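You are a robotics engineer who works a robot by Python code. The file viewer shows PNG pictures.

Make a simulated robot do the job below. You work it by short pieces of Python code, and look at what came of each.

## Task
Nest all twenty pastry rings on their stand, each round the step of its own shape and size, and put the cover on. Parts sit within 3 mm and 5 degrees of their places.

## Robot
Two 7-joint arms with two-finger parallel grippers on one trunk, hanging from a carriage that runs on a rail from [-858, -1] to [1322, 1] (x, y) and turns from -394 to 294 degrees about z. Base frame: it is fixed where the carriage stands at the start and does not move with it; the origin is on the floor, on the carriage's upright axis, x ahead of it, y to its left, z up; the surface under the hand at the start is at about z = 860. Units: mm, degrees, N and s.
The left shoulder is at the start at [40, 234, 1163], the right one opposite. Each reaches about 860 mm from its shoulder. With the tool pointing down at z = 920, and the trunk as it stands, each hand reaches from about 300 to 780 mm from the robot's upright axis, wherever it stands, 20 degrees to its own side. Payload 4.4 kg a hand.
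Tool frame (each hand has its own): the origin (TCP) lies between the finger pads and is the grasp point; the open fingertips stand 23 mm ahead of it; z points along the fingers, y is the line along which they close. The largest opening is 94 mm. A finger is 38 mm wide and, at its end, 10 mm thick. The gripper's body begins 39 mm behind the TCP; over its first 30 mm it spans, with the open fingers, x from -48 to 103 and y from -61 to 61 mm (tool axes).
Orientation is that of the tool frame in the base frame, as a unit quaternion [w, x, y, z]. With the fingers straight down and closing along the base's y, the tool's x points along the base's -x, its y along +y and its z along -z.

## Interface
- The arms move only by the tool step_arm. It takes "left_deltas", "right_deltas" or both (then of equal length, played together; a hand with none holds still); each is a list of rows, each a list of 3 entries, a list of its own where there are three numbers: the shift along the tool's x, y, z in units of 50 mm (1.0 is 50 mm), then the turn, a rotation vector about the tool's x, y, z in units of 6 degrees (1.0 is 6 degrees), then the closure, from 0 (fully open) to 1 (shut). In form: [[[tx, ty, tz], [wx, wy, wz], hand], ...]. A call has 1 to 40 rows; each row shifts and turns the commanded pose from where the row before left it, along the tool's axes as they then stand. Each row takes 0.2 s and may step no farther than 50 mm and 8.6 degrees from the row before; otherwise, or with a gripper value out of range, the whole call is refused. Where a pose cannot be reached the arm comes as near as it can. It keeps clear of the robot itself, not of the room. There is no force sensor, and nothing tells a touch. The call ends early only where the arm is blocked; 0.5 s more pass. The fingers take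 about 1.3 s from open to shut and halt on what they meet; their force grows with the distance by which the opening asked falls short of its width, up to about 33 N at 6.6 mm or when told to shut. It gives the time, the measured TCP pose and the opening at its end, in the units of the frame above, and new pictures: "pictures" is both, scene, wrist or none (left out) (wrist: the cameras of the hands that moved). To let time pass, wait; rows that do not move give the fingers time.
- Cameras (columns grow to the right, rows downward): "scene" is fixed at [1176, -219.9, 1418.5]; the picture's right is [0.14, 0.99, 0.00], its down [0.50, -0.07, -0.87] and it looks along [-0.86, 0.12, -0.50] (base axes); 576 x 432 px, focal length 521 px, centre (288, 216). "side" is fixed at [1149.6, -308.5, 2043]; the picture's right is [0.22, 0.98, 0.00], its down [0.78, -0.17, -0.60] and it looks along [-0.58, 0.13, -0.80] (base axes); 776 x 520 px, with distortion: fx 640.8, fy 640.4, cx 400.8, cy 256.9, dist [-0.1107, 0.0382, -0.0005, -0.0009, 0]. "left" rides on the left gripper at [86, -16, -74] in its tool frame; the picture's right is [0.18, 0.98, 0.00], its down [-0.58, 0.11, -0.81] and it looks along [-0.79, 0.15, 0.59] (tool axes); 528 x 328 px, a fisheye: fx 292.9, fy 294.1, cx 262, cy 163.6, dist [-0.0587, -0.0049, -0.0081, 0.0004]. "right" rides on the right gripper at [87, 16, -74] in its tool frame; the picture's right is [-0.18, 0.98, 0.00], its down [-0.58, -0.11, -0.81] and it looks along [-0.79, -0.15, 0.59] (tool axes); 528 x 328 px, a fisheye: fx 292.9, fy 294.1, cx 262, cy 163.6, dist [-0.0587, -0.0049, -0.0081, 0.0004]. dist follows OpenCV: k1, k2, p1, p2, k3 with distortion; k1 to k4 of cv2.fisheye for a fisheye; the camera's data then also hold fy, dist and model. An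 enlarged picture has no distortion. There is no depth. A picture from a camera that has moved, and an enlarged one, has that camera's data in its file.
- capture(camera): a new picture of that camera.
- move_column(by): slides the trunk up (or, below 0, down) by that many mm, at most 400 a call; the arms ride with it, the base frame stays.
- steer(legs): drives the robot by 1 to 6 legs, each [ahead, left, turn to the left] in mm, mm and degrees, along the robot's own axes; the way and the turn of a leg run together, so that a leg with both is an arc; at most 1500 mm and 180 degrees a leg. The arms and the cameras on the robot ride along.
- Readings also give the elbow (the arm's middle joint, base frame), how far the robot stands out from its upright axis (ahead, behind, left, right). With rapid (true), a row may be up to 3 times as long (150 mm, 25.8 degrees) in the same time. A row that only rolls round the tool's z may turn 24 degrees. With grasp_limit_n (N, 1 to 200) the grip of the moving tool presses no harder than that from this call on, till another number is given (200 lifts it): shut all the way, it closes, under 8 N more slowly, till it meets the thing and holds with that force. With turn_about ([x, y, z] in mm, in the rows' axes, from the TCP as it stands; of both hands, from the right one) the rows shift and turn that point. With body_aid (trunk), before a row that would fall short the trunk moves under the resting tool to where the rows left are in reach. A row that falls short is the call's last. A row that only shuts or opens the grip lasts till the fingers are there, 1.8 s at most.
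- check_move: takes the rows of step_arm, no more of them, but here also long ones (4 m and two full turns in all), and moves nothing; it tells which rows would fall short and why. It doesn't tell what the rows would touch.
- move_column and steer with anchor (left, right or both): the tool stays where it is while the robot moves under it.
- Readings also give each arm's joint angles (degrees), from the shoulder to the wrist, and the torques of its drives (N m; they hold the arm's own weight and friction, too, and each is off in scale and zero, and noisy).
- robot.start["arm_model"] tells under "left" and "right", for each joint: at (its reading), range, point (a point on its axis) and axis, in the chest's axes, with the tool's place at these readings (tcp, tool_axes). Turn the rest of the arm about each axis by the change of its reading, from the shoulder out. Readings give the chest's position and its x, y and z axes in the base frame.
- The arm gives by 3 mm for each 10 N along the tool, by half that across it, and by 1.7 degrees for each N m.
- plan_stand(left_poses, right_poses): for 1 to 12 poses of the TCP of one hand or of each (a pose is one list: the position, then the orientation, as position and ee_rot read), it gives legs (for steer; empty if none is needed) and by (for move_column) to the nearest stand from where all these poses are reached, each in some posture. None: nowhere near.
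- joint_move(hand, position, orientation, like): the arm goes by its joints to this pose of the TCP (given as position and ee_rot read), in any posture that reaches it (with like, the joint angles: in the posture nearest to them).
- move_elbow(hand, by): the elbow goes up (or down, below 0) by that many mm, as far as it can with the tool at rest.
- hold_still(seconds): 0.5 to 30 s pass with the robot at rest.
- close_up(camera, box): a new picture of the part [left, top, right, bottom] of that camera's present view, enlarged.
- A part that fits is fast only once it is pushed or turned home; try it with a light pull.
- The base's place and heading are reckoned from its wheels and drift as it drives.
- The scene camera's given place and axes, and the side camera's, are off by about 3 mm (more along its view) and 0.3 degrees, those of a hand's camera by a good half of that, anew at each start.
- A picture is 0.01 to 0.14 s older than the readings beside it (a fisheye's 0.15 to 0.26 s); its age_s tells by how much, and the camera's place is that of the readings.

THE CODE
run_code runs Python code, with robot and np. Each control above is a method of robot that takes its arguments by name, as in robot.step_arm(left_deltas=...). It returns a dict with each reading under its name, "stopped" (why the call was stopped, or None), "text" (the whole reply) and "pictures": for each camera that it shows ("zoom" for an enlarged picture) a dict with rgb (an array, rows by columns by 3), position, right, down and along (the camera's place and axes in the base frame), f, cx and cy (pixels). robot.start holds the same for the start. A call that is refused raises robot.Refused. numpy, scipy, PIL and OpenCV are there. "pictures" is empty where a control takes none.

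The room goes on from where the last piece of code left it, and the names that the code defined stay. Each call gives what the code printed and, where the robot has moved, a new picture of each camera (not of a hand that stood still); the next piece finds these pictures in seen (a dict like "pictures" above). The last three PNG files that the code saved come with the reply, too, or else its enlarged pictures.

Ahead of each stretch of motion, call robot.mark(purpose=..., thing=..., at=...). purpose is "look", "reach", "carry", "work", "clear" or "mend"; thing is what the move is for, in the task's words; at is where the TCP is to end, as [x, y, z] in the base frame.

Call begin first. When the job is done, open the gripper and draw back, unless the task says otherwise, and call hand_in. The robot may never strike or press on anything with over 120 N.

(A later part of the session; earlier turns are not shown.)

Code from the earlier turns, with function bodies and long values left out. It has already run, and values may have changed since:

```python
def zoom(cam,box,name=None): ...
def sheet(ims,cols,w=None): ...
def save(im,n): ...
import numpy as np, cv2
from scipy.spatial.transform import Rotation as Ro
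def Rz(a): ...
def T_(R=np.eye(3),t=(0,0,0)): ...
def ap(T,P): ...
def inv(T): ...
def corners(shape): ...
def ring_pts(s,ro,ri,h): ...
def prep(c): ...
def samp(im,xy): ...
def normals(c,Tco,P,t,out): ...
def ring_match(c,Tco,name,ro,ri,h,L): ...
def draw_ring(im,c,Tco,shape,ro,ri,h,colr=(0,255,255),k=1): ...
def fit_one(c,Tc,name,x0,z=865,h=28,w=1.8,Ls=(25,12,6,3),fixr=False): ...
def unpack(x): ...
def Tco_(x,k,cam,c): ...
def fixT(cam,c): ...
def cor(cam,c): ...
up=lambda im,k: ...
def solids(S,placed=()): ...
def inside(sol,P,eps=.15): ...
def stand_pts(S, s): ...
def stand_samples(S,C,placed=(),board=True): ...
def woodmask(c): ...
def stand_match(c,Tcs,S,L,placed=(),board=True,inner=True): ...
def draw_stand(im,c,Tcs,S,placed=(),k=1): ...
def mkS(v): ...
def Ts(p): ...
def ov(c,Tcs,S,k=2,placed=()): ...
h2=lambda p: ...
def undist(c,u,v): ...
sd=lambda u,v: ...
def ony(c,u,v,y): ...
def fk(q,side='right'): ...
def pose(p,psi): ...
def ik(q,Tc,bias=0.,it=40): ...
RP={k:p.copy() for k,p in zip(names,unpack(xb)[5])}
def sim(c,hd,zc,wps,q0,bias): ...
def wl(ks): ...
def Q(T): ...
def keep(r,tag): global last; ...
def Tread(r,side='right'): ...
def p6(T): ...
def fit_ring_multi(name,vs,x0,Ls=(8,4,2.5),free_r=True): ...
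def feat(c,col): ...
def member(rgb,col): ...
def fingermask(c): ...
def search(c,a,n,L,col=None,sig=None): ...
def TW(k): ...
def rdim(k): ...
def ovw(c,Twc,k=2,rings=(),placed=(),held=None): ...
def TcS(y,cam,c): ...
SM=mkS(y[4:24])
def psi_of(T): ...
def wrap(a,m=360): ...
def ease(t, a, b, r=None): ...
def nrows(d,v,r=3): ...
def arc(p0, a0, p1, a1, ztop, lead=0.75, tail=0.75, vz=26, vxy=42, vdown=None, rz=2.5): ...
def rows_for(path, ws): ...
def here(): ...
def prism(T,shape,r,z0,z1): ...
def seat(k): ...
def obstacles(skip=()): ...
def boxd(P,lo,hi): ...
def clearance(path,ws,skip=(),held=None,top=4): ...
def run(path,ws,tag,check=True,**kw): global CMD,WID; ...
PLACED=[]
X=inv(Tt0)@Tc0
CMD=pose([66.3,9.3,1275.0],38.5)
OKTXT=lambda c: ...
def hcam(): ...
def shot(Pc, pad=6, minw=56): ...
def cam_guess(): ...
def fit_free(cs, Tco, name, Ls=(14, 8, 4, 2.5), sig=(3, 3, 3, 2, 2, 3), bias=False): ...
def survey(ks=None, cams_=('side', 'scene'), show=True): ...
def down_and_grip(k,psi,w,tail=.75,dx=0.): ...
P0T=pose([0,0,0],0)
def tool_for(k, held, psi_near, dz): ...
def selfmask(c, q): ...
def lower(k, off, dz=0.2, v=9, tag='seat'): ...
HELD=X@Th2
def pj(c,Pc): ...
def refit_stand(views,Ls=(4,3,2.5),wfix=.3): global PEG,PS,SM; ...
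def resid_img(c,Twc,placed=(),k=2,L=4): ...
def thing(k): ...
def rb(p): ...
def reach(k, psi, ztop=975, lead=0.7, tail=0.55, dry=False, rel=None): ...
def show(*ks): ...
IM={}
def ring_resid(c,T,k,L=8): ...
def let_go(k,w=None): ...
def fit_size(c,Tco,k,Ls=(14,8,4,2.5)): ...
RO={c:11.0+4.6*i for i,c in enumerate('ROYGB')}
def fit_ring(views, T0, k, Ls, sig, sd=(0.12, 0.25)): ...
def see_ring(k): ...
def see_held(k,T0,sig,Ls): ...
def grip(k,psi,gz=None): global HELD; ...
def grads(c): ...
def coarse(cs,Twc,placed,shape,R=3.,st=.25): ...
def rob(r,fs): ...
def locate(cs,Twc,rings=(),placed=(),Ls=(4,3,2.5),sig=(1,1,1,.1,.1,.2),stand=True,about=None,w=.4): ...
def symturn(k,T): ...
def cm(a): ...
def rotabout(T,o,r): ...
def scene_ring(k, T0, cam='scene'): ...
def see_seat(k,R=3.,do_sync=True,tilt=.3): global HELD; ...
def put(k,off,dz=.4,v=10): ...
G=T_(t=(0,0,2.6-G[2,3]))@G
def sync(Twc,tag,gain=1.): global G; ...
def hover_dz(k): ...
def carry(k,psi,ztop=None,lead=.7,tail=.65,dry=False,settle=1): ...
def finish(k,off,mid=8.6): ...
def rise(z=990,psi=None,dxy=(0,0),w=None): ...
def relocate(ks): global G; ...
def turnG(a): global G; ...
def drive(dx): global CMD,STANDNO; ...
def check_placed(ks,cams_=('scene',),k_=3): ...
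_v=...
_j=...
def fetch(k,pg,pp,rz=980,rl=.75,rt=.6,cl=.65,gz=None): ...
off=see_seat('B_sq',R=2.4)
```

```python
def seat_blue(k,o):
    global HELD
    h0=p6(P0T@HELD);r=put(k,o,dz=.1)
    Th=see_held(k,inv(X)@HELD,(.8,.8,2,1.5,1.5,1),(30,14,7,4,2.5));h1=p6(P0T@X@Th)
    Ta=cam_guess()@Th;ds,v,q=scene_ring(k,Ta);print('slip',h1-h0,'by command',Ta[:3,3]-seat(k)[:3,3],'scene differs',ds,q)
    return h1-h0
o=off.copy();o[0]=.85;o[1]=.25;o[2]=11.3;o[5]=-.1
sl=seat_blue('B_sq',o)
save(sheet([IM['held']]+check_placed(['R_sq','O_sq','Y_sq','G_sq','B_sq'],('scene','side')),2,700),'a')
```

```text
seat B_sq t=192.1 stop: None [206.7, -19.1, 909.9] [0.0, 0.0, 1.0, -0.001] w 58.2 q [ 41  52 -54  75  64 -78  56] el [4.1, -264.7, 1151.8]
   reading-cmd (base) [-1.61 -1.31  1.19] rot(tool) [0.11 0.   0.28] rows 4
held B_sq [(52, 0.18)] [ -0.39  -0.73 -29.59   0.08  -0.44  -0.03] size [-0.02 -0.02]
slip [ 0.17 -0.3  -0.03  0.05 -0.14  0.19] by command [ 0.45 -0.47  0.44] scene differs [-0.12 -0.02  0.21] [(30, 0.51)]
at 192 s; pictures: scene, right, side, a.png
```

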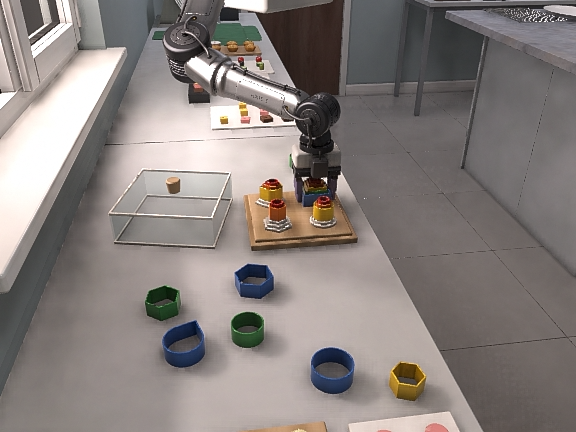

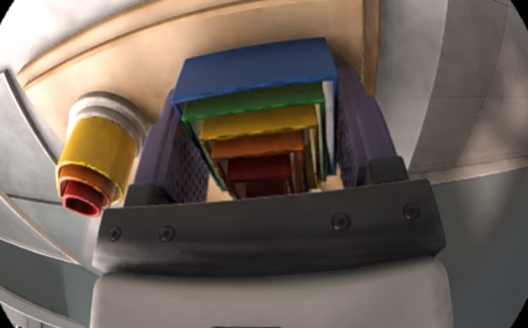

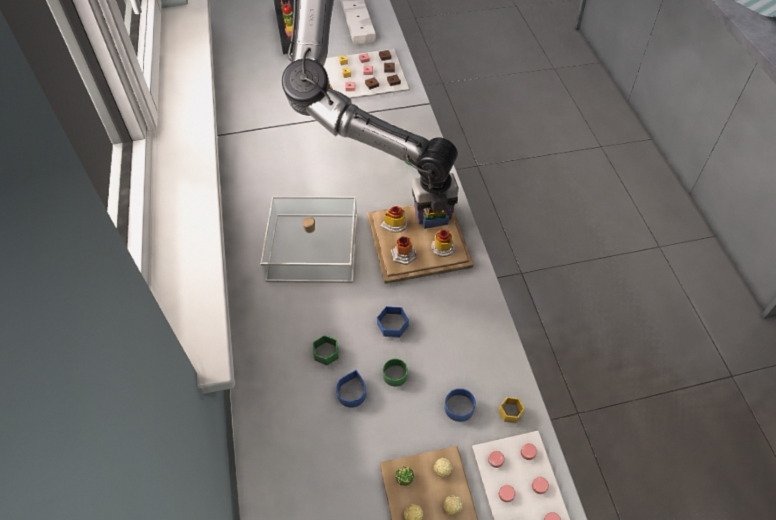

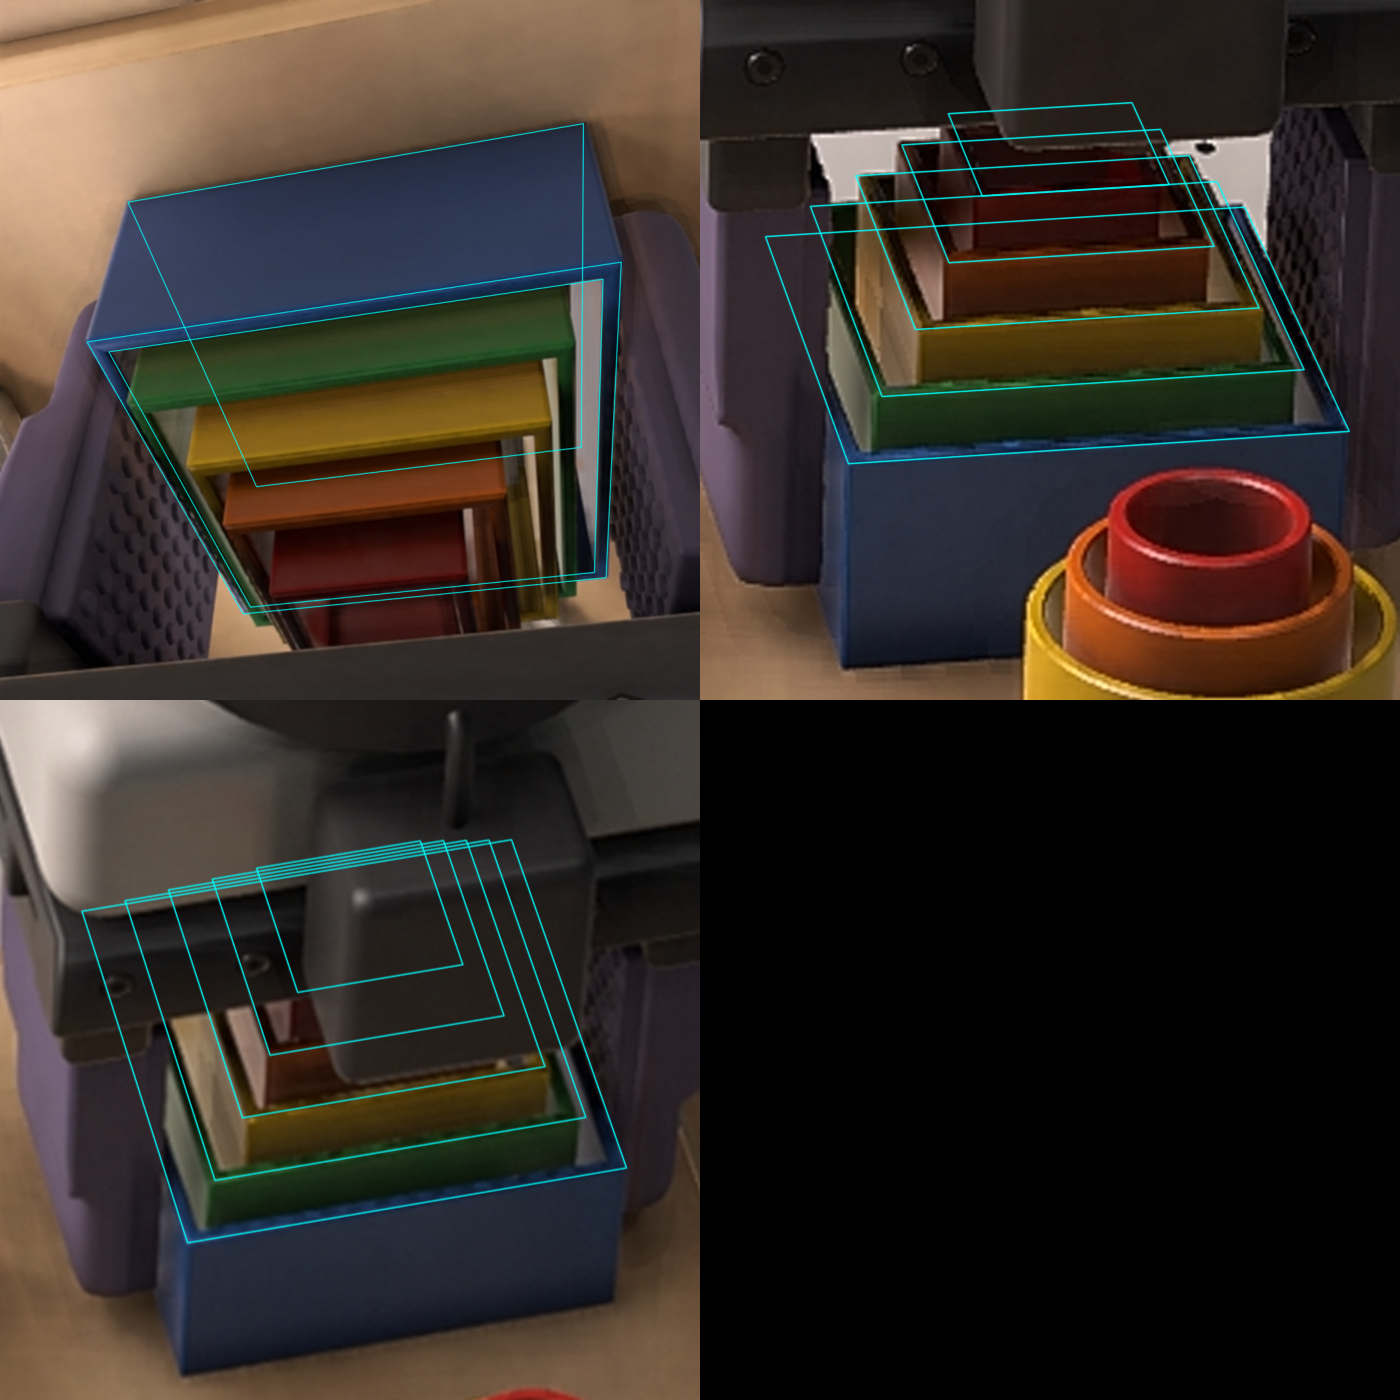

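```python
import inspect
let_go('B_sq', w=2*RO['B']+13)
print(PLACED, here())
```

```text
open B_sq t=193.1 stop: None [204.5, -19.1, 909.2] [0.0, 0.0, 1.0, -0.001] w 71.7 q [ 41  51 -54  75  64 -78  56] el [5.4, -263.5, 1152.2]
   reading-cmd (base) [-3.81 -1.31  0.49] rot(tool) [0.11 0.   0.28] rows 1
['R_sq', 'R_round', 'R_hex', 'O_hex', 'R_drop', 'O_drop', 'O_round', 'O_sq', 'Y_sq', 'Y_drop', 'Y_round', 'G_sq', 'B_sq'] (array([204.1 , -18.05, 912.98]), np.float64(0.1522181141160246))
at 193 s; pictures: scene, right, side
```

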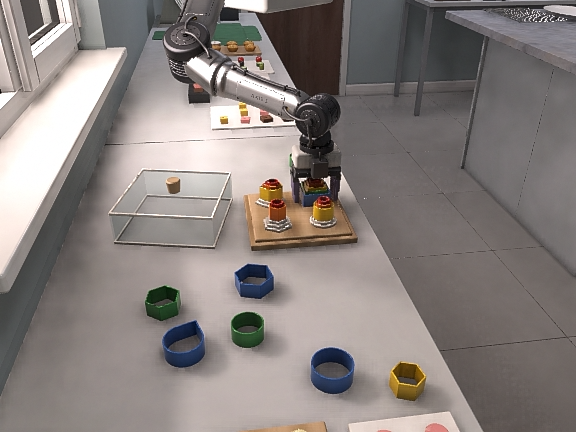

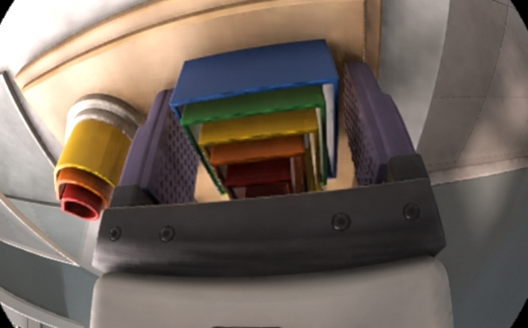

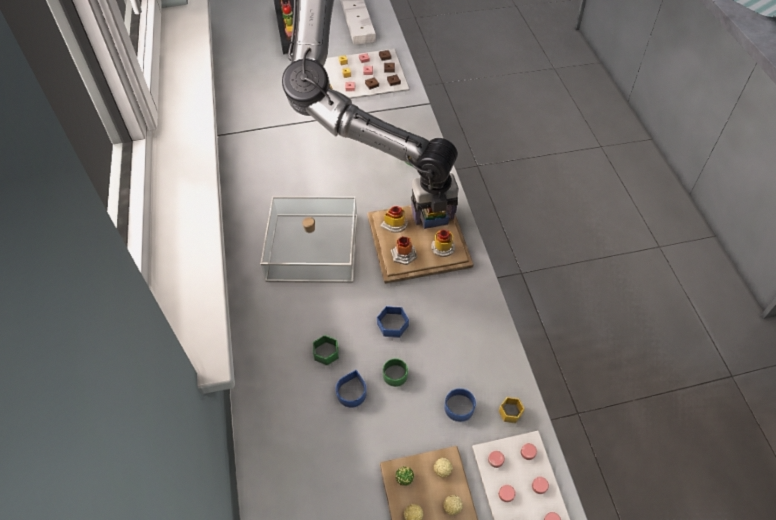

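```python
k='G_drop'
off=fetch(k,-3.4,-90,rz=980,rl=.8,rt=.6,cl=.7)
print(off)
show('sc','stand','scene','held')
```

```text
clear [('B_sq', (6.2, 'tip', 0.5)), ('board', (8.4, 'tip', 0.5)), ('peg_sq', (9.2, 'tip', 0.5)), ('G_sq', (10.8, 'tip', 2.0))] 17
reach G_drop t=196.9 stop: None [-20.7, -16.8, 921.8] [-0.002, 0.03, 1.0, -0.001] w 67.0 q [ 27  60 -59 120  53 -81  96] el [-30.2, -335.3, 1150.5]
   reading-cmd (base) [-3.57 -1.35  1.39] rot(tool) [0.12 0.23 0.17] rows 17
see G_drop [(110, 0.17)] off(world) [ 0.81 -0.49  0.45] yaw 0.2 size [0.01 0.03]
clear [('G_drop', (7.8, 'tip', 2.5))]
grip G_drop t=200.0 stop: None [-19.6, -16.9, 889.2] [-0.001, 0.025, 1.0, -0.001] w 49.5 q [ 25  58 -60 116  50 -78  94] el [-36.6, -329.6, 1139.9]
   reading-cmd (base) [-3.32 -1.67  1.34] rot(tool) [ 0.12  0.11 -0.1 ] rows 6
held G_drop [(87, 0.19)] [ -0.55  -0.54 -30.24   0.01  -0.02  -0.13] size [-0.02 -0.04]
clear [('R_drop', (7.0, 'ring', 20.0)), ('O_drop', (13.0, 'ring', 20.0)), ('Y_drop', (19.0, 'ring', 20.0)), ('peg_drop', (28.5, 'ring', 20.0))] 22
carry G_drop t=204.5 stop: None [204.6, -110.5, 968.2] [0.002, 0.705, 0.71, 0.001] w 49.5 q [ 32  65 -43  86  69 -81 142] el [-18.8, -346.9, 1192.9]
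   reading-cmd (base) [-3.58 -1.04  0.78] rot(tool) [-0.24 -0.08  0.09] rows 22
stand: coarse [ 0.11 -0.61 -0.59] 0.59/0.44 own [-0.02 -0.49 -1.3 ] all [-0.25 -0.39 -1.46] 308 0.99 final [-0.23 -0.38 -1.44] 155 0.43 rot [-0.07 -0.14 -0.11]
hand: world off [-0.25  0.29 50.5 ] [(39, 0.09)] [-0.02 -0.1 ] in hand [ -1.25  -0.64 -30.79   0.    -0.04  -0.16]
scene: differs by [-0.49 -1.65  0.61] [(29, 0.06)]
OFF G_drop [-0.75 -0.21 51.11  0.14 -0.11 -0.14] world [-0.21  0.75 51.11]
[-0.75 -0.21 51.11  0.14 -0.11 -0.14]
at 205 s; pictures: scene, right, side, a.png
```

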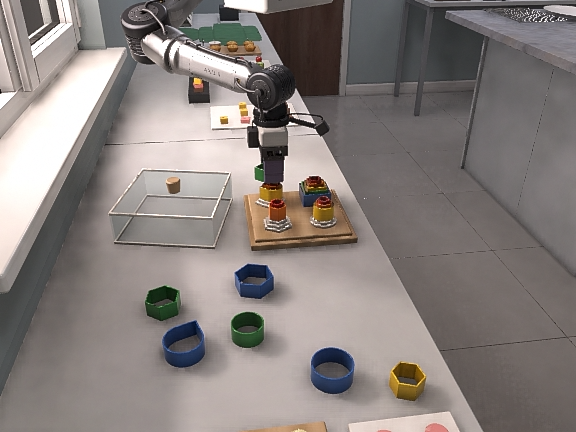

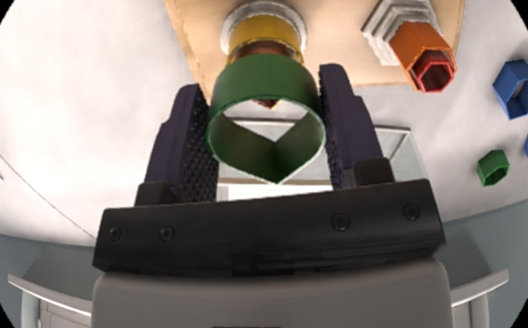

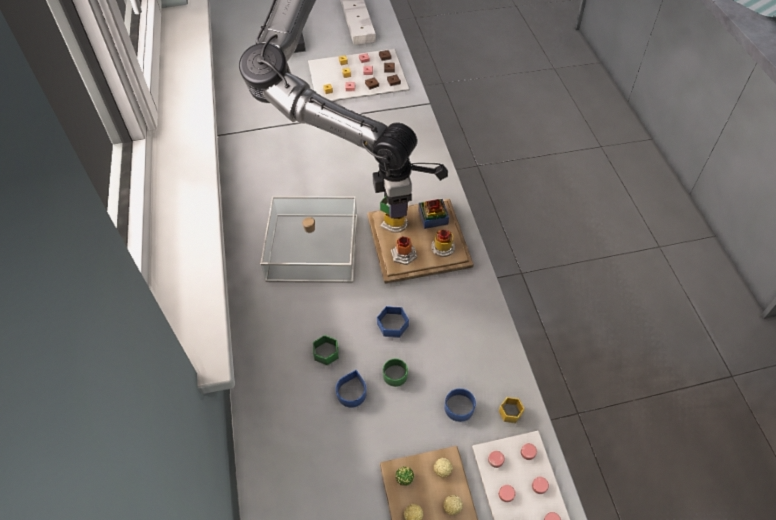

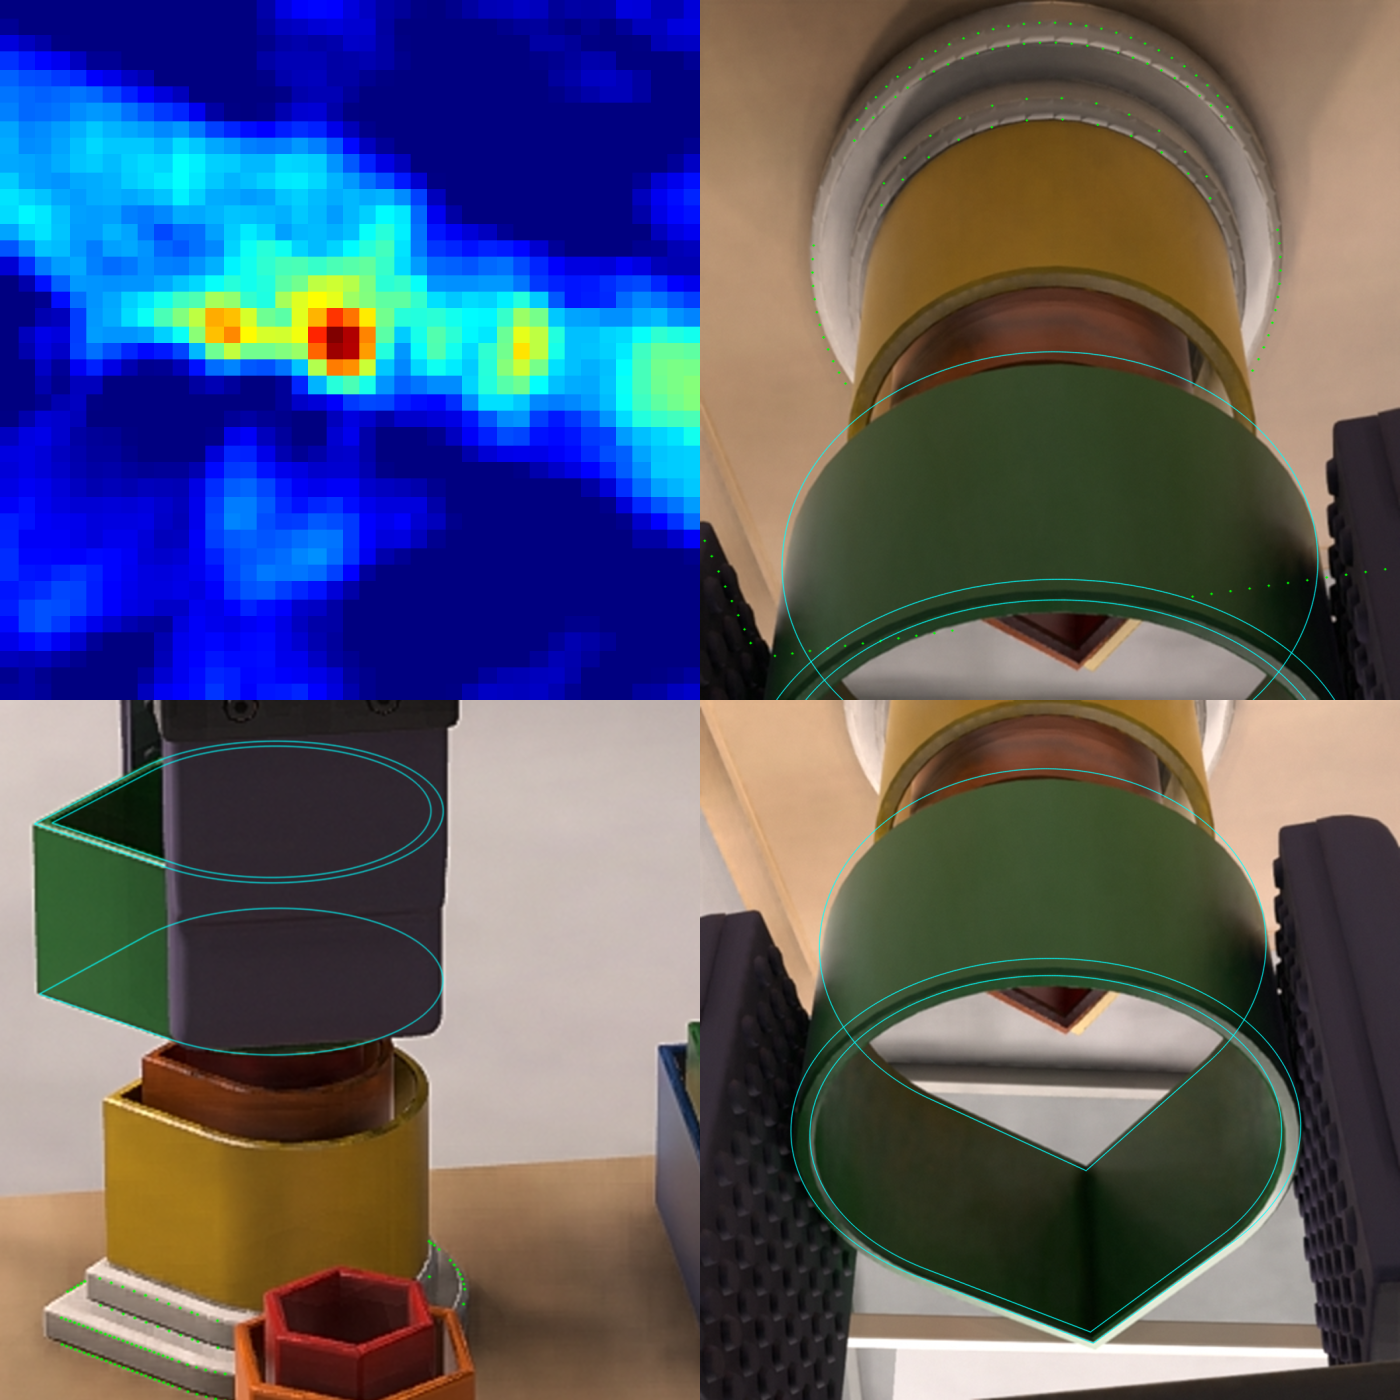

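```python
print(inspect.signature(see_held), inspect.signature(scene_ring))
print(p6(P0T@HELD))
Hg=inv(P0T)@T6([-0.55,-0.54,-30.24,0.01,-0.02,p6(P0T@HELD)[5]]) if 'T6' in globals() else None
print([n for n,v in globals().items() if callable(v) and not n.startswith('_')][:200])
```

```text
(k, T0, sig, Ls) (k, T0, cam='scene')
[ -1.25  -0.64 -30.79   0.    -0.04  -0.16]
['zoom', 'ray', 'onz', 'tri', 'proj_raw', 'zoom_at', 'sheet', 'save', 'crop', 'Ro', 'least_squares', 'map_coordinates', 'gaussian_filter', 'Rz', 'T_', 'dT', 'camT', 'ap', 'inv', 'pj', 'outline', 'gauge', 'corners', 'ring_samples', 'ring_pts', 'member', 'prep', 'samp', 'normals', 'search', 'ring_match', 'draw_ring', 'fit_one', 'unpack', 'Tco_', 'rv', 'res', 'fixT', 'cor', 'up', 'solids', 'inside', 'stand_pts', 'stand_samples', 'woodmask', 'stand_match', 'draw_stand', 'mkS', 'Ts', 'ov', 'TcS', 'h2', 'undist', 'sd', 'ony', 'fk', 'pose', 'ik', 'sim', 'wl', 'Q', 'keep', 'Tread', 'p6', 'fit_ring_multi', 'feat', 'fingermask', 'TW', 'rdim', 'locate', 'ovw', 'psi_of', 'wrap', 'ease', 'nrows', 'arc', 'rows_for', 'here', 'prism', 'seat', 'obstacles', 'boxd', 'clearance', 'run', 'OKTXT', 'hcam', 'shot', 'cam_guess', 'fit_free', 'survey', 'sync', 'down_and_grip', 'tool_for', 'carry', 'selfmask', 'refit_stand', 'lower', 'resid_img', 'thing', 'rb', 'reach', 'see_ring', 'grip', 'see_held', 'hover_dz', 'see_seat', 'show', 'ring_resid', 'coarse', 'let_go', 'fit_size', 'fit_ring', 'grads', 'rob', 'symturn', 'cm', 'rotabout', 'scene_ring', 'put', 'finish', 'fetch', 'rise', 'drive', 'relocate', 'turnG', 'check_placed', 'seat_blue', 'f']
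at 205 s; pictures: none, as the robot has not moved
```

```python
Hg=inv(P0T)@T_(Rz(-0.13),[-0.55,-0.54,-30.24]); 
Hg=inv(P0T)@T_(t=[0.70,0.10,0.55])@P0T@HELD
print(p6(P0T@Hg))
for Ls in ((30,14,7,4,2.5),(7,4,2.5)):
    Th=see_held(k,inv(X)@Hg,(.8,.8,1,.5,.5,.6),Ls);print(p6(P0T@X@Th))
HELD=X@Th
off=see_seat(k,R=2.4)
show('sc','stand','scene','held')
```

```text
[ -0.55  -0.54 -30.24   0.    -0.04  -0.16]
held G_drop [(50, 0.22)] [ -0.73  -0.69 -31.15   0.01   0.01  -0.17] size [-0.02 -0.06]
[ -0.73  -0.69 -31.15   0.01   0.01  -0.17]
held G_drop [(49, 0.19)] [ -0.75  -0.68 -31.15   0.02   0.    -0.18] size [-0.02 -0.06]
[ -0.75  -0.68 -31.15   0.02   0.    -0.18]
stand: coarse [ 0.14 -0.37  0.21] 0.59/0.47 own [ 0.19 -0.04  0.1 ] all [0.11 0.03 0.08] 303 0.86 final [0.12 0.05 0.1 ] 157 0.47 rot [-0.08 -0.08 -0.1 ]
hand: world off [-0.25 -0.32 50.14] [(53, 0.2)] [-0.01 -0.03] in hand [ -0.6   -0.72 -31.26   0.02   0.02  -0.16]
scene: differs by [-0.58 -1.05  0.94] [(30, 0.07)]
OFF G_drop [-0.4  -0.18 51.08  0.1  -0.05 -0.18] world [-0.18  0.4  51.08]
at 205 s; pictures: a.png
```

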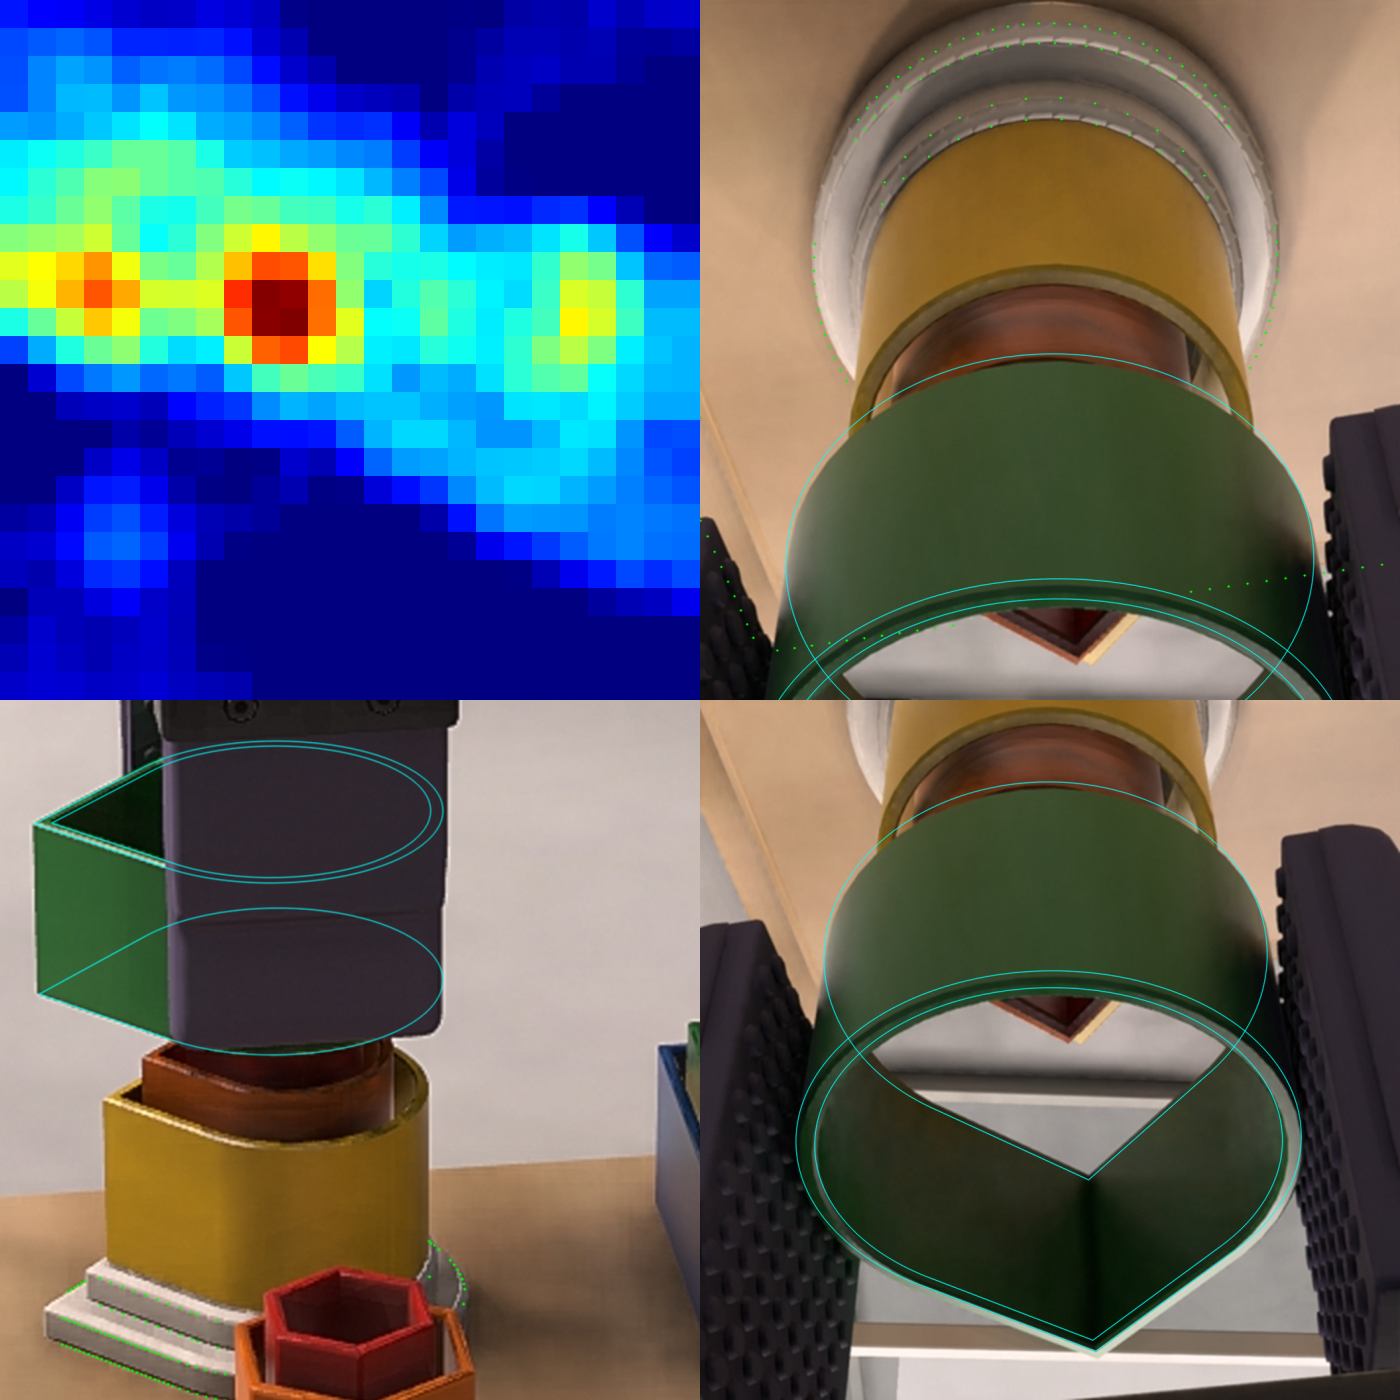

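```python
for sg in ((1.5,.8,2,3,3,1),):
  for d in ([0,0,0],[.8,0,0],[.8,0,1]):
    Hg=inv(P0T)@T_(t=d)@P0T@HELD
    Th=see_held(k,inv(X)@Hg,sg,(30,14,7,4,2.5));print(p6(P0T@X@Th))
show('held')
```

```text
held G_drop [(51, 0.38)] [ -0.15  -0.82 -31.54  -0.07   0.74  -0.21] size [ 0. -0.]
[ -0.15  -0.82 -31.54  -0.07   0.74  -0.21]
held G_drop [(52, 0.32)] [  0.32  -0.87 -31.83  -0.18   0.41  -0.22] size [ 0.   -0.01]
[  0.32  -0.87 -31.83  -0.18   0.41  -0.22]
held G_drop [(53, 0.37)] [ -0.    -0.85 -31.59  -0.06   0.64  -0.15] size [ 0.   -0.02]
[ -0.    -0.85 -31.59  -0.06   0.64  -0.15]
at 205 s; pictures: a.png
```

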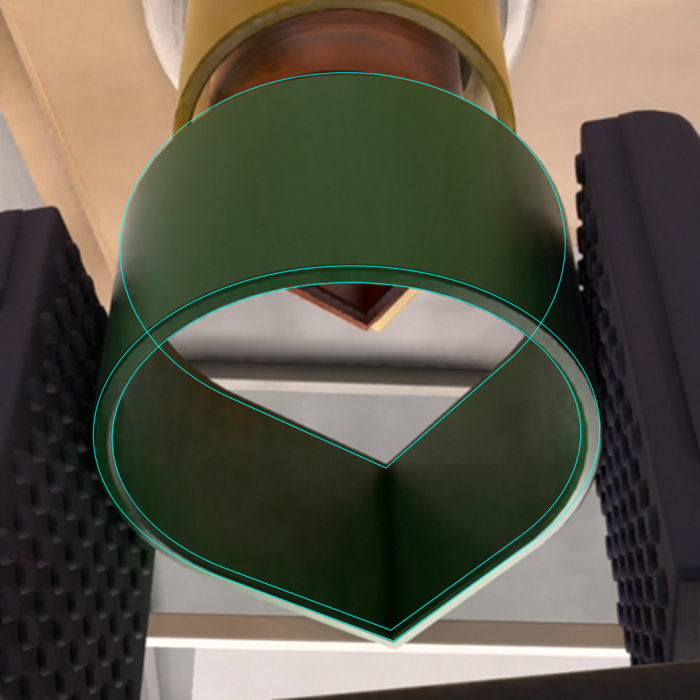

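```python
best=[]
for ty in (-4,-2.5,-1.2,1.2,2.5,4):
    Hg=inv(P0T)@T_(t=[0,0,-10])@T_(Ro.from_rotvec([0,np.radians(ty),0]).as_matrix())@T_(t=[0,0,10])@P0T@HELD
    Th=see_held(k,inv(X)@Hg,(1.5,.8,2,1,3,1),(20,10,7,4,2.5));best.append((ty,Th,IM['held']))
IM['m']=sheet([b[2] for b in best],3,500)
save(IM['m'],'a.png') if True else None
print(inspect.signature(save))
```

```text
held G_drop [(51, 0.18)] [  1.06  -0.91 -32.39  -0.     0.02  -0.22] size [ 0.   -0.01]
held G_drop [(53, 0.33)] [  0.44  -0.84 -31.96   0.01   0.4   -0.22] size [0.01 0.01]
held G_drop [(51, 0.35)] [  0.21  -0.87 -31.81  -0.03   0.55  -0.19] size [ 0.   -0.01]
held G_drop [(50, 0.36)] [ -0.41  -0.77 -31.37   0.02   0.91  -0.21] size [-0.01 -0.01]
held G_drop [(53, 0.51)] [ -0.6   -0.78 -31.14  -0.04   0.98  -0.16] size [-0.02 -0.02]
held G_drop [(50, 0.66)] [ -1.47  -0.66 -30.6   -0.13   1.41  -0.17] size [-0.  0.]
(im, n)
at 205 s; pictures: a.png.png
```

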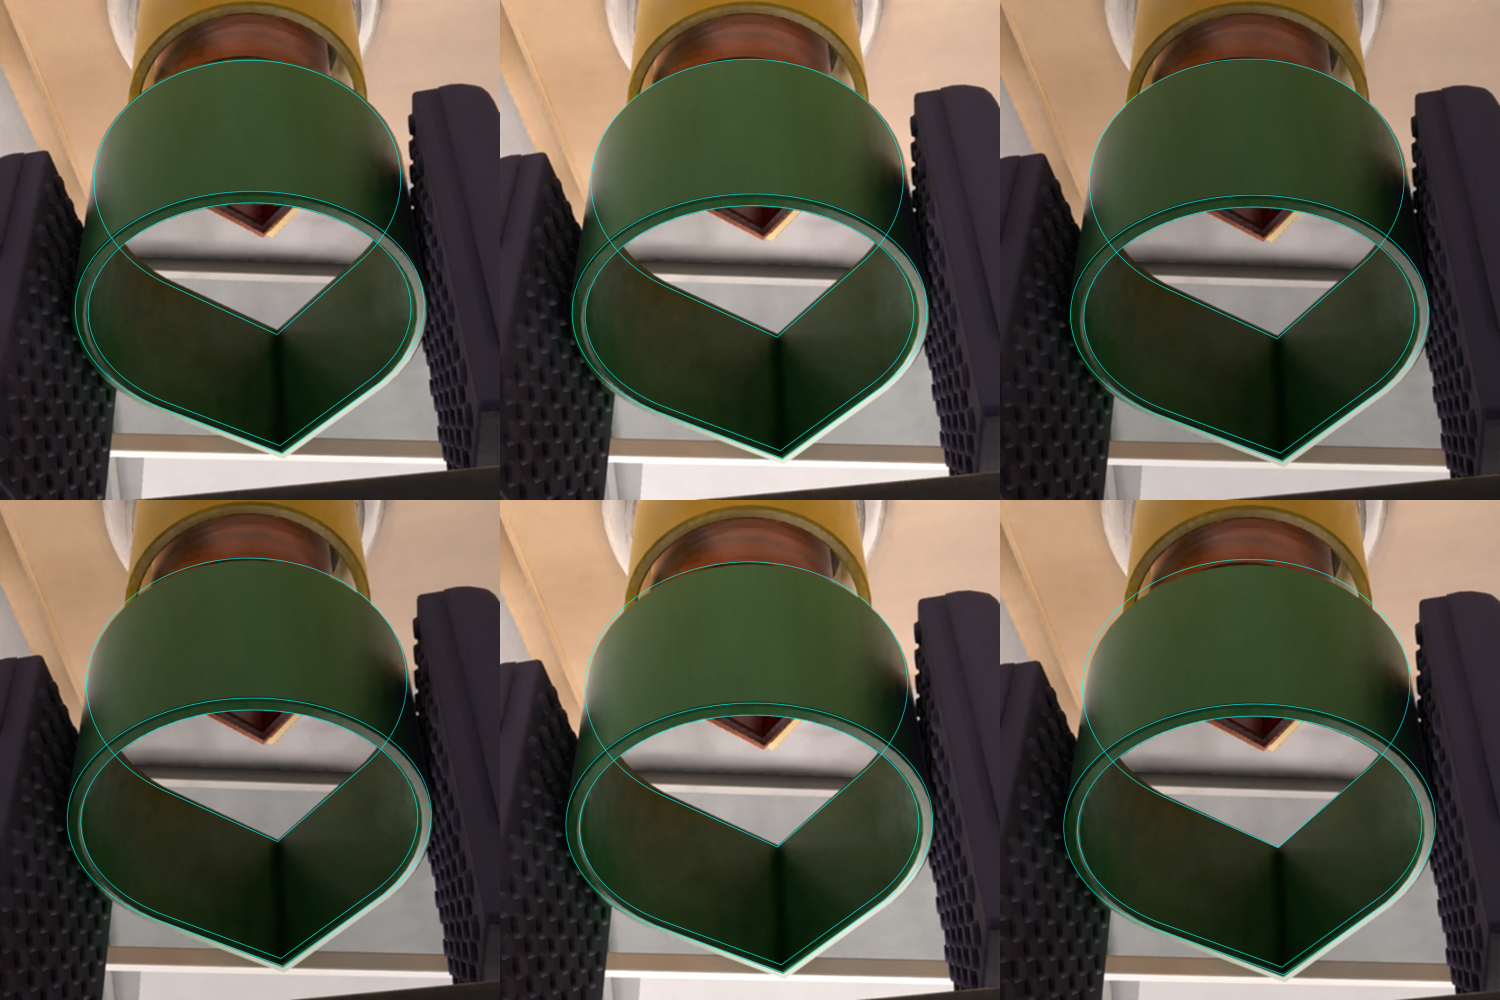

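```python
HG=inv(P0T)@T_(Rz(p6(P0T@HELD)[5]),[-0.55,-0.56,-30.3])@T_(np.eye(3))
print(p6(P0T@HELD),p6(P0T@HG))
HG=HELD.copy();HG[:3,3]=(inv(P0T)@np.r_[-0.55,-0.6,-30.3,1])[:3]
HELD=HG.copy()
off=np.array([0.5,-0.2,51.1,0,0,-0.16])
r=put(k,off,dz=9.4,v=13)
off=see_seat(k,R=2.4)
print('with grip pose',p6(inv(seat(k))@G@CMD@HG))
show('sc','stand','scene','held')
```

```text
[ -0.6   -0.72 -31.26   0.02   0.02  -0.16] [ -0.55  -0.56 -30.3    0.     0.    -0.16]
seat G_drop t=206.2 stop: None [205.0, -110.6, 927.2] [0.002, 0.704, 0.71, 0.001] w 49.5 q [ 30  62 -44  82  67 -77 140] el [-19.8, -334.0, 1173.0]
   reading-cmd (base) [-3.38 -1.64  1.48] rot(tool) [-0.24 -0.08  0.17] rows 7
stand: coarse [-0.39 -0.99  1.89] 0.39/0.29 own [-0.49 -0.8   1.31] all [-0.48 -0.49  1.88] 266 0.73 final [-0.52 -0.5   1.84] 146 0.75 rot [-0.07 -0.19 -0.17]
hand: world off [-0.63  0.24 10.74] [(33, 0.17)] [-0.02 -0.09] in hand [ -1.15  -0.83 -30.79   0.02   0.03  -0.08]
scene: differs by [-0.23 -2.48 -0.1 ] [(29, 0.16)]
OFF G_drop [-0.16 -0.63 10.63  0.21 -0.05 -0.06] world [-0.63  0.16 10.63]
with grip pose [ 0.32 -0.49 11.24  0.02  0.02 -0.06]
at 206 s; pictures: scene, right, side, a.png
```

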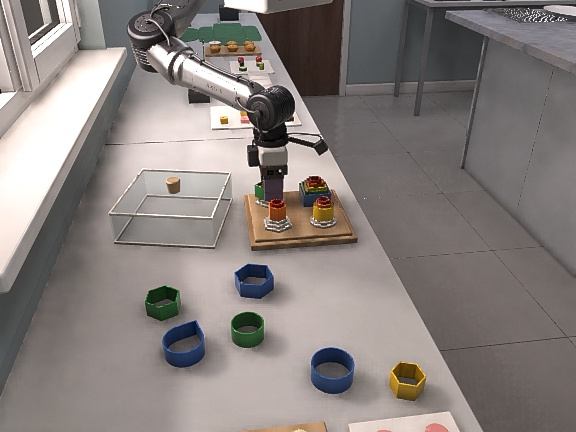

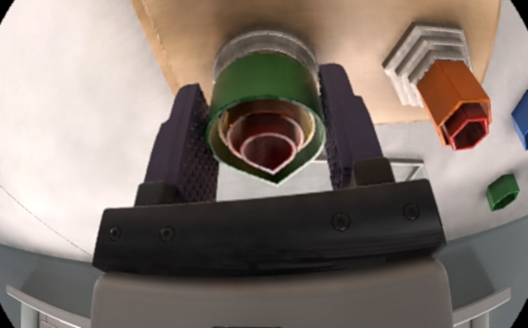

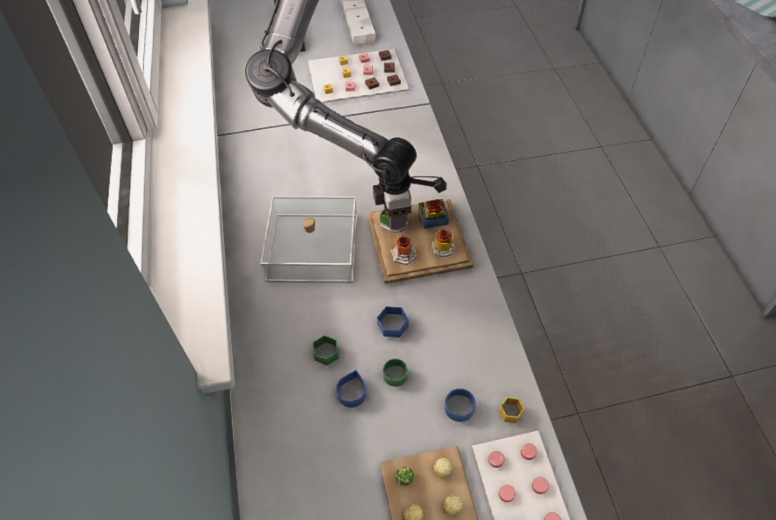

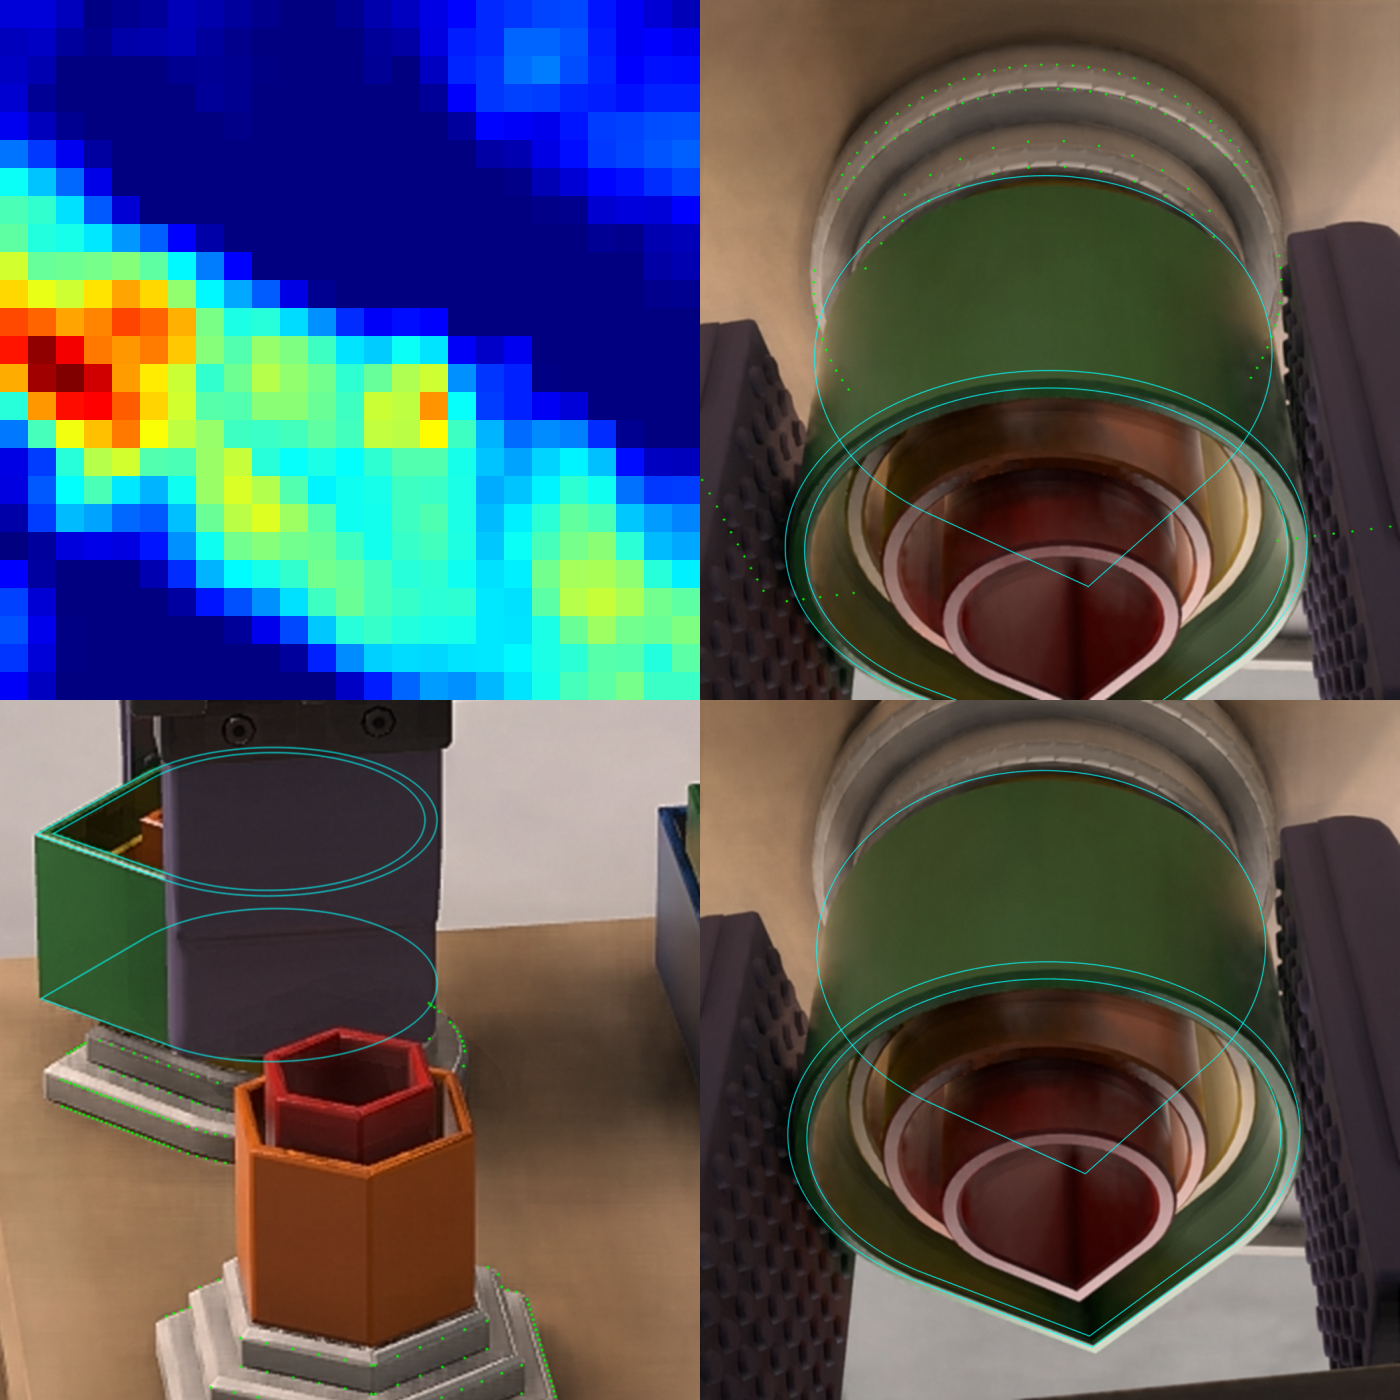

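```python
z1=zoom('right',[225,20,305,80]);z2=zoom('scene',[248,176,296,212]);z3=zoom('side',[374,200,422,236])
print(z1['rgb'].shape)
import cv2
g=lambda im,gm=.75:(255*(im/255.)**gm).astype(np.uint8)
save(sheet([g(z1['rgb']),g(z2['rgb']),g(z3['rgb'])],2,800),'a')
print(SM)
```

```text
(528, 528, 3)
{'pos': {'hex': (np.float64(46.892664555678195), np.float64(-45.41054820146665), np.float64(29.919471829024985)), 'drop': (np.float64(-45.41533935570991), np.float64(-43.658710238095495), np.float64(-89.83018899063124)), 'sq': (np.float64(-45.26457192586321), np.float64(47.20968762272518), np.float64(-0.07764554643098001)), 'round': (np.float64(46.991993433558065), np.float64(46.816635259709166), 0)}, 'r0': 8.3, 'dr': 4.6, 'sh': 6.0, 'ch': np.float64(1.3880629843108672), 'ph': np.float64(93.76141911365467), 'pz': np.float64(7.497860410769627), 'pc': np.float64(2.0), 'bh': np.float64(102.75714009000339), 'bz': np.float64(14.0), 'chh': np.float64(1.1615728230027875), 'bo': [103.25, 103.15, 101.4, 101.6]}
at 206 s; pictures: a.png
```

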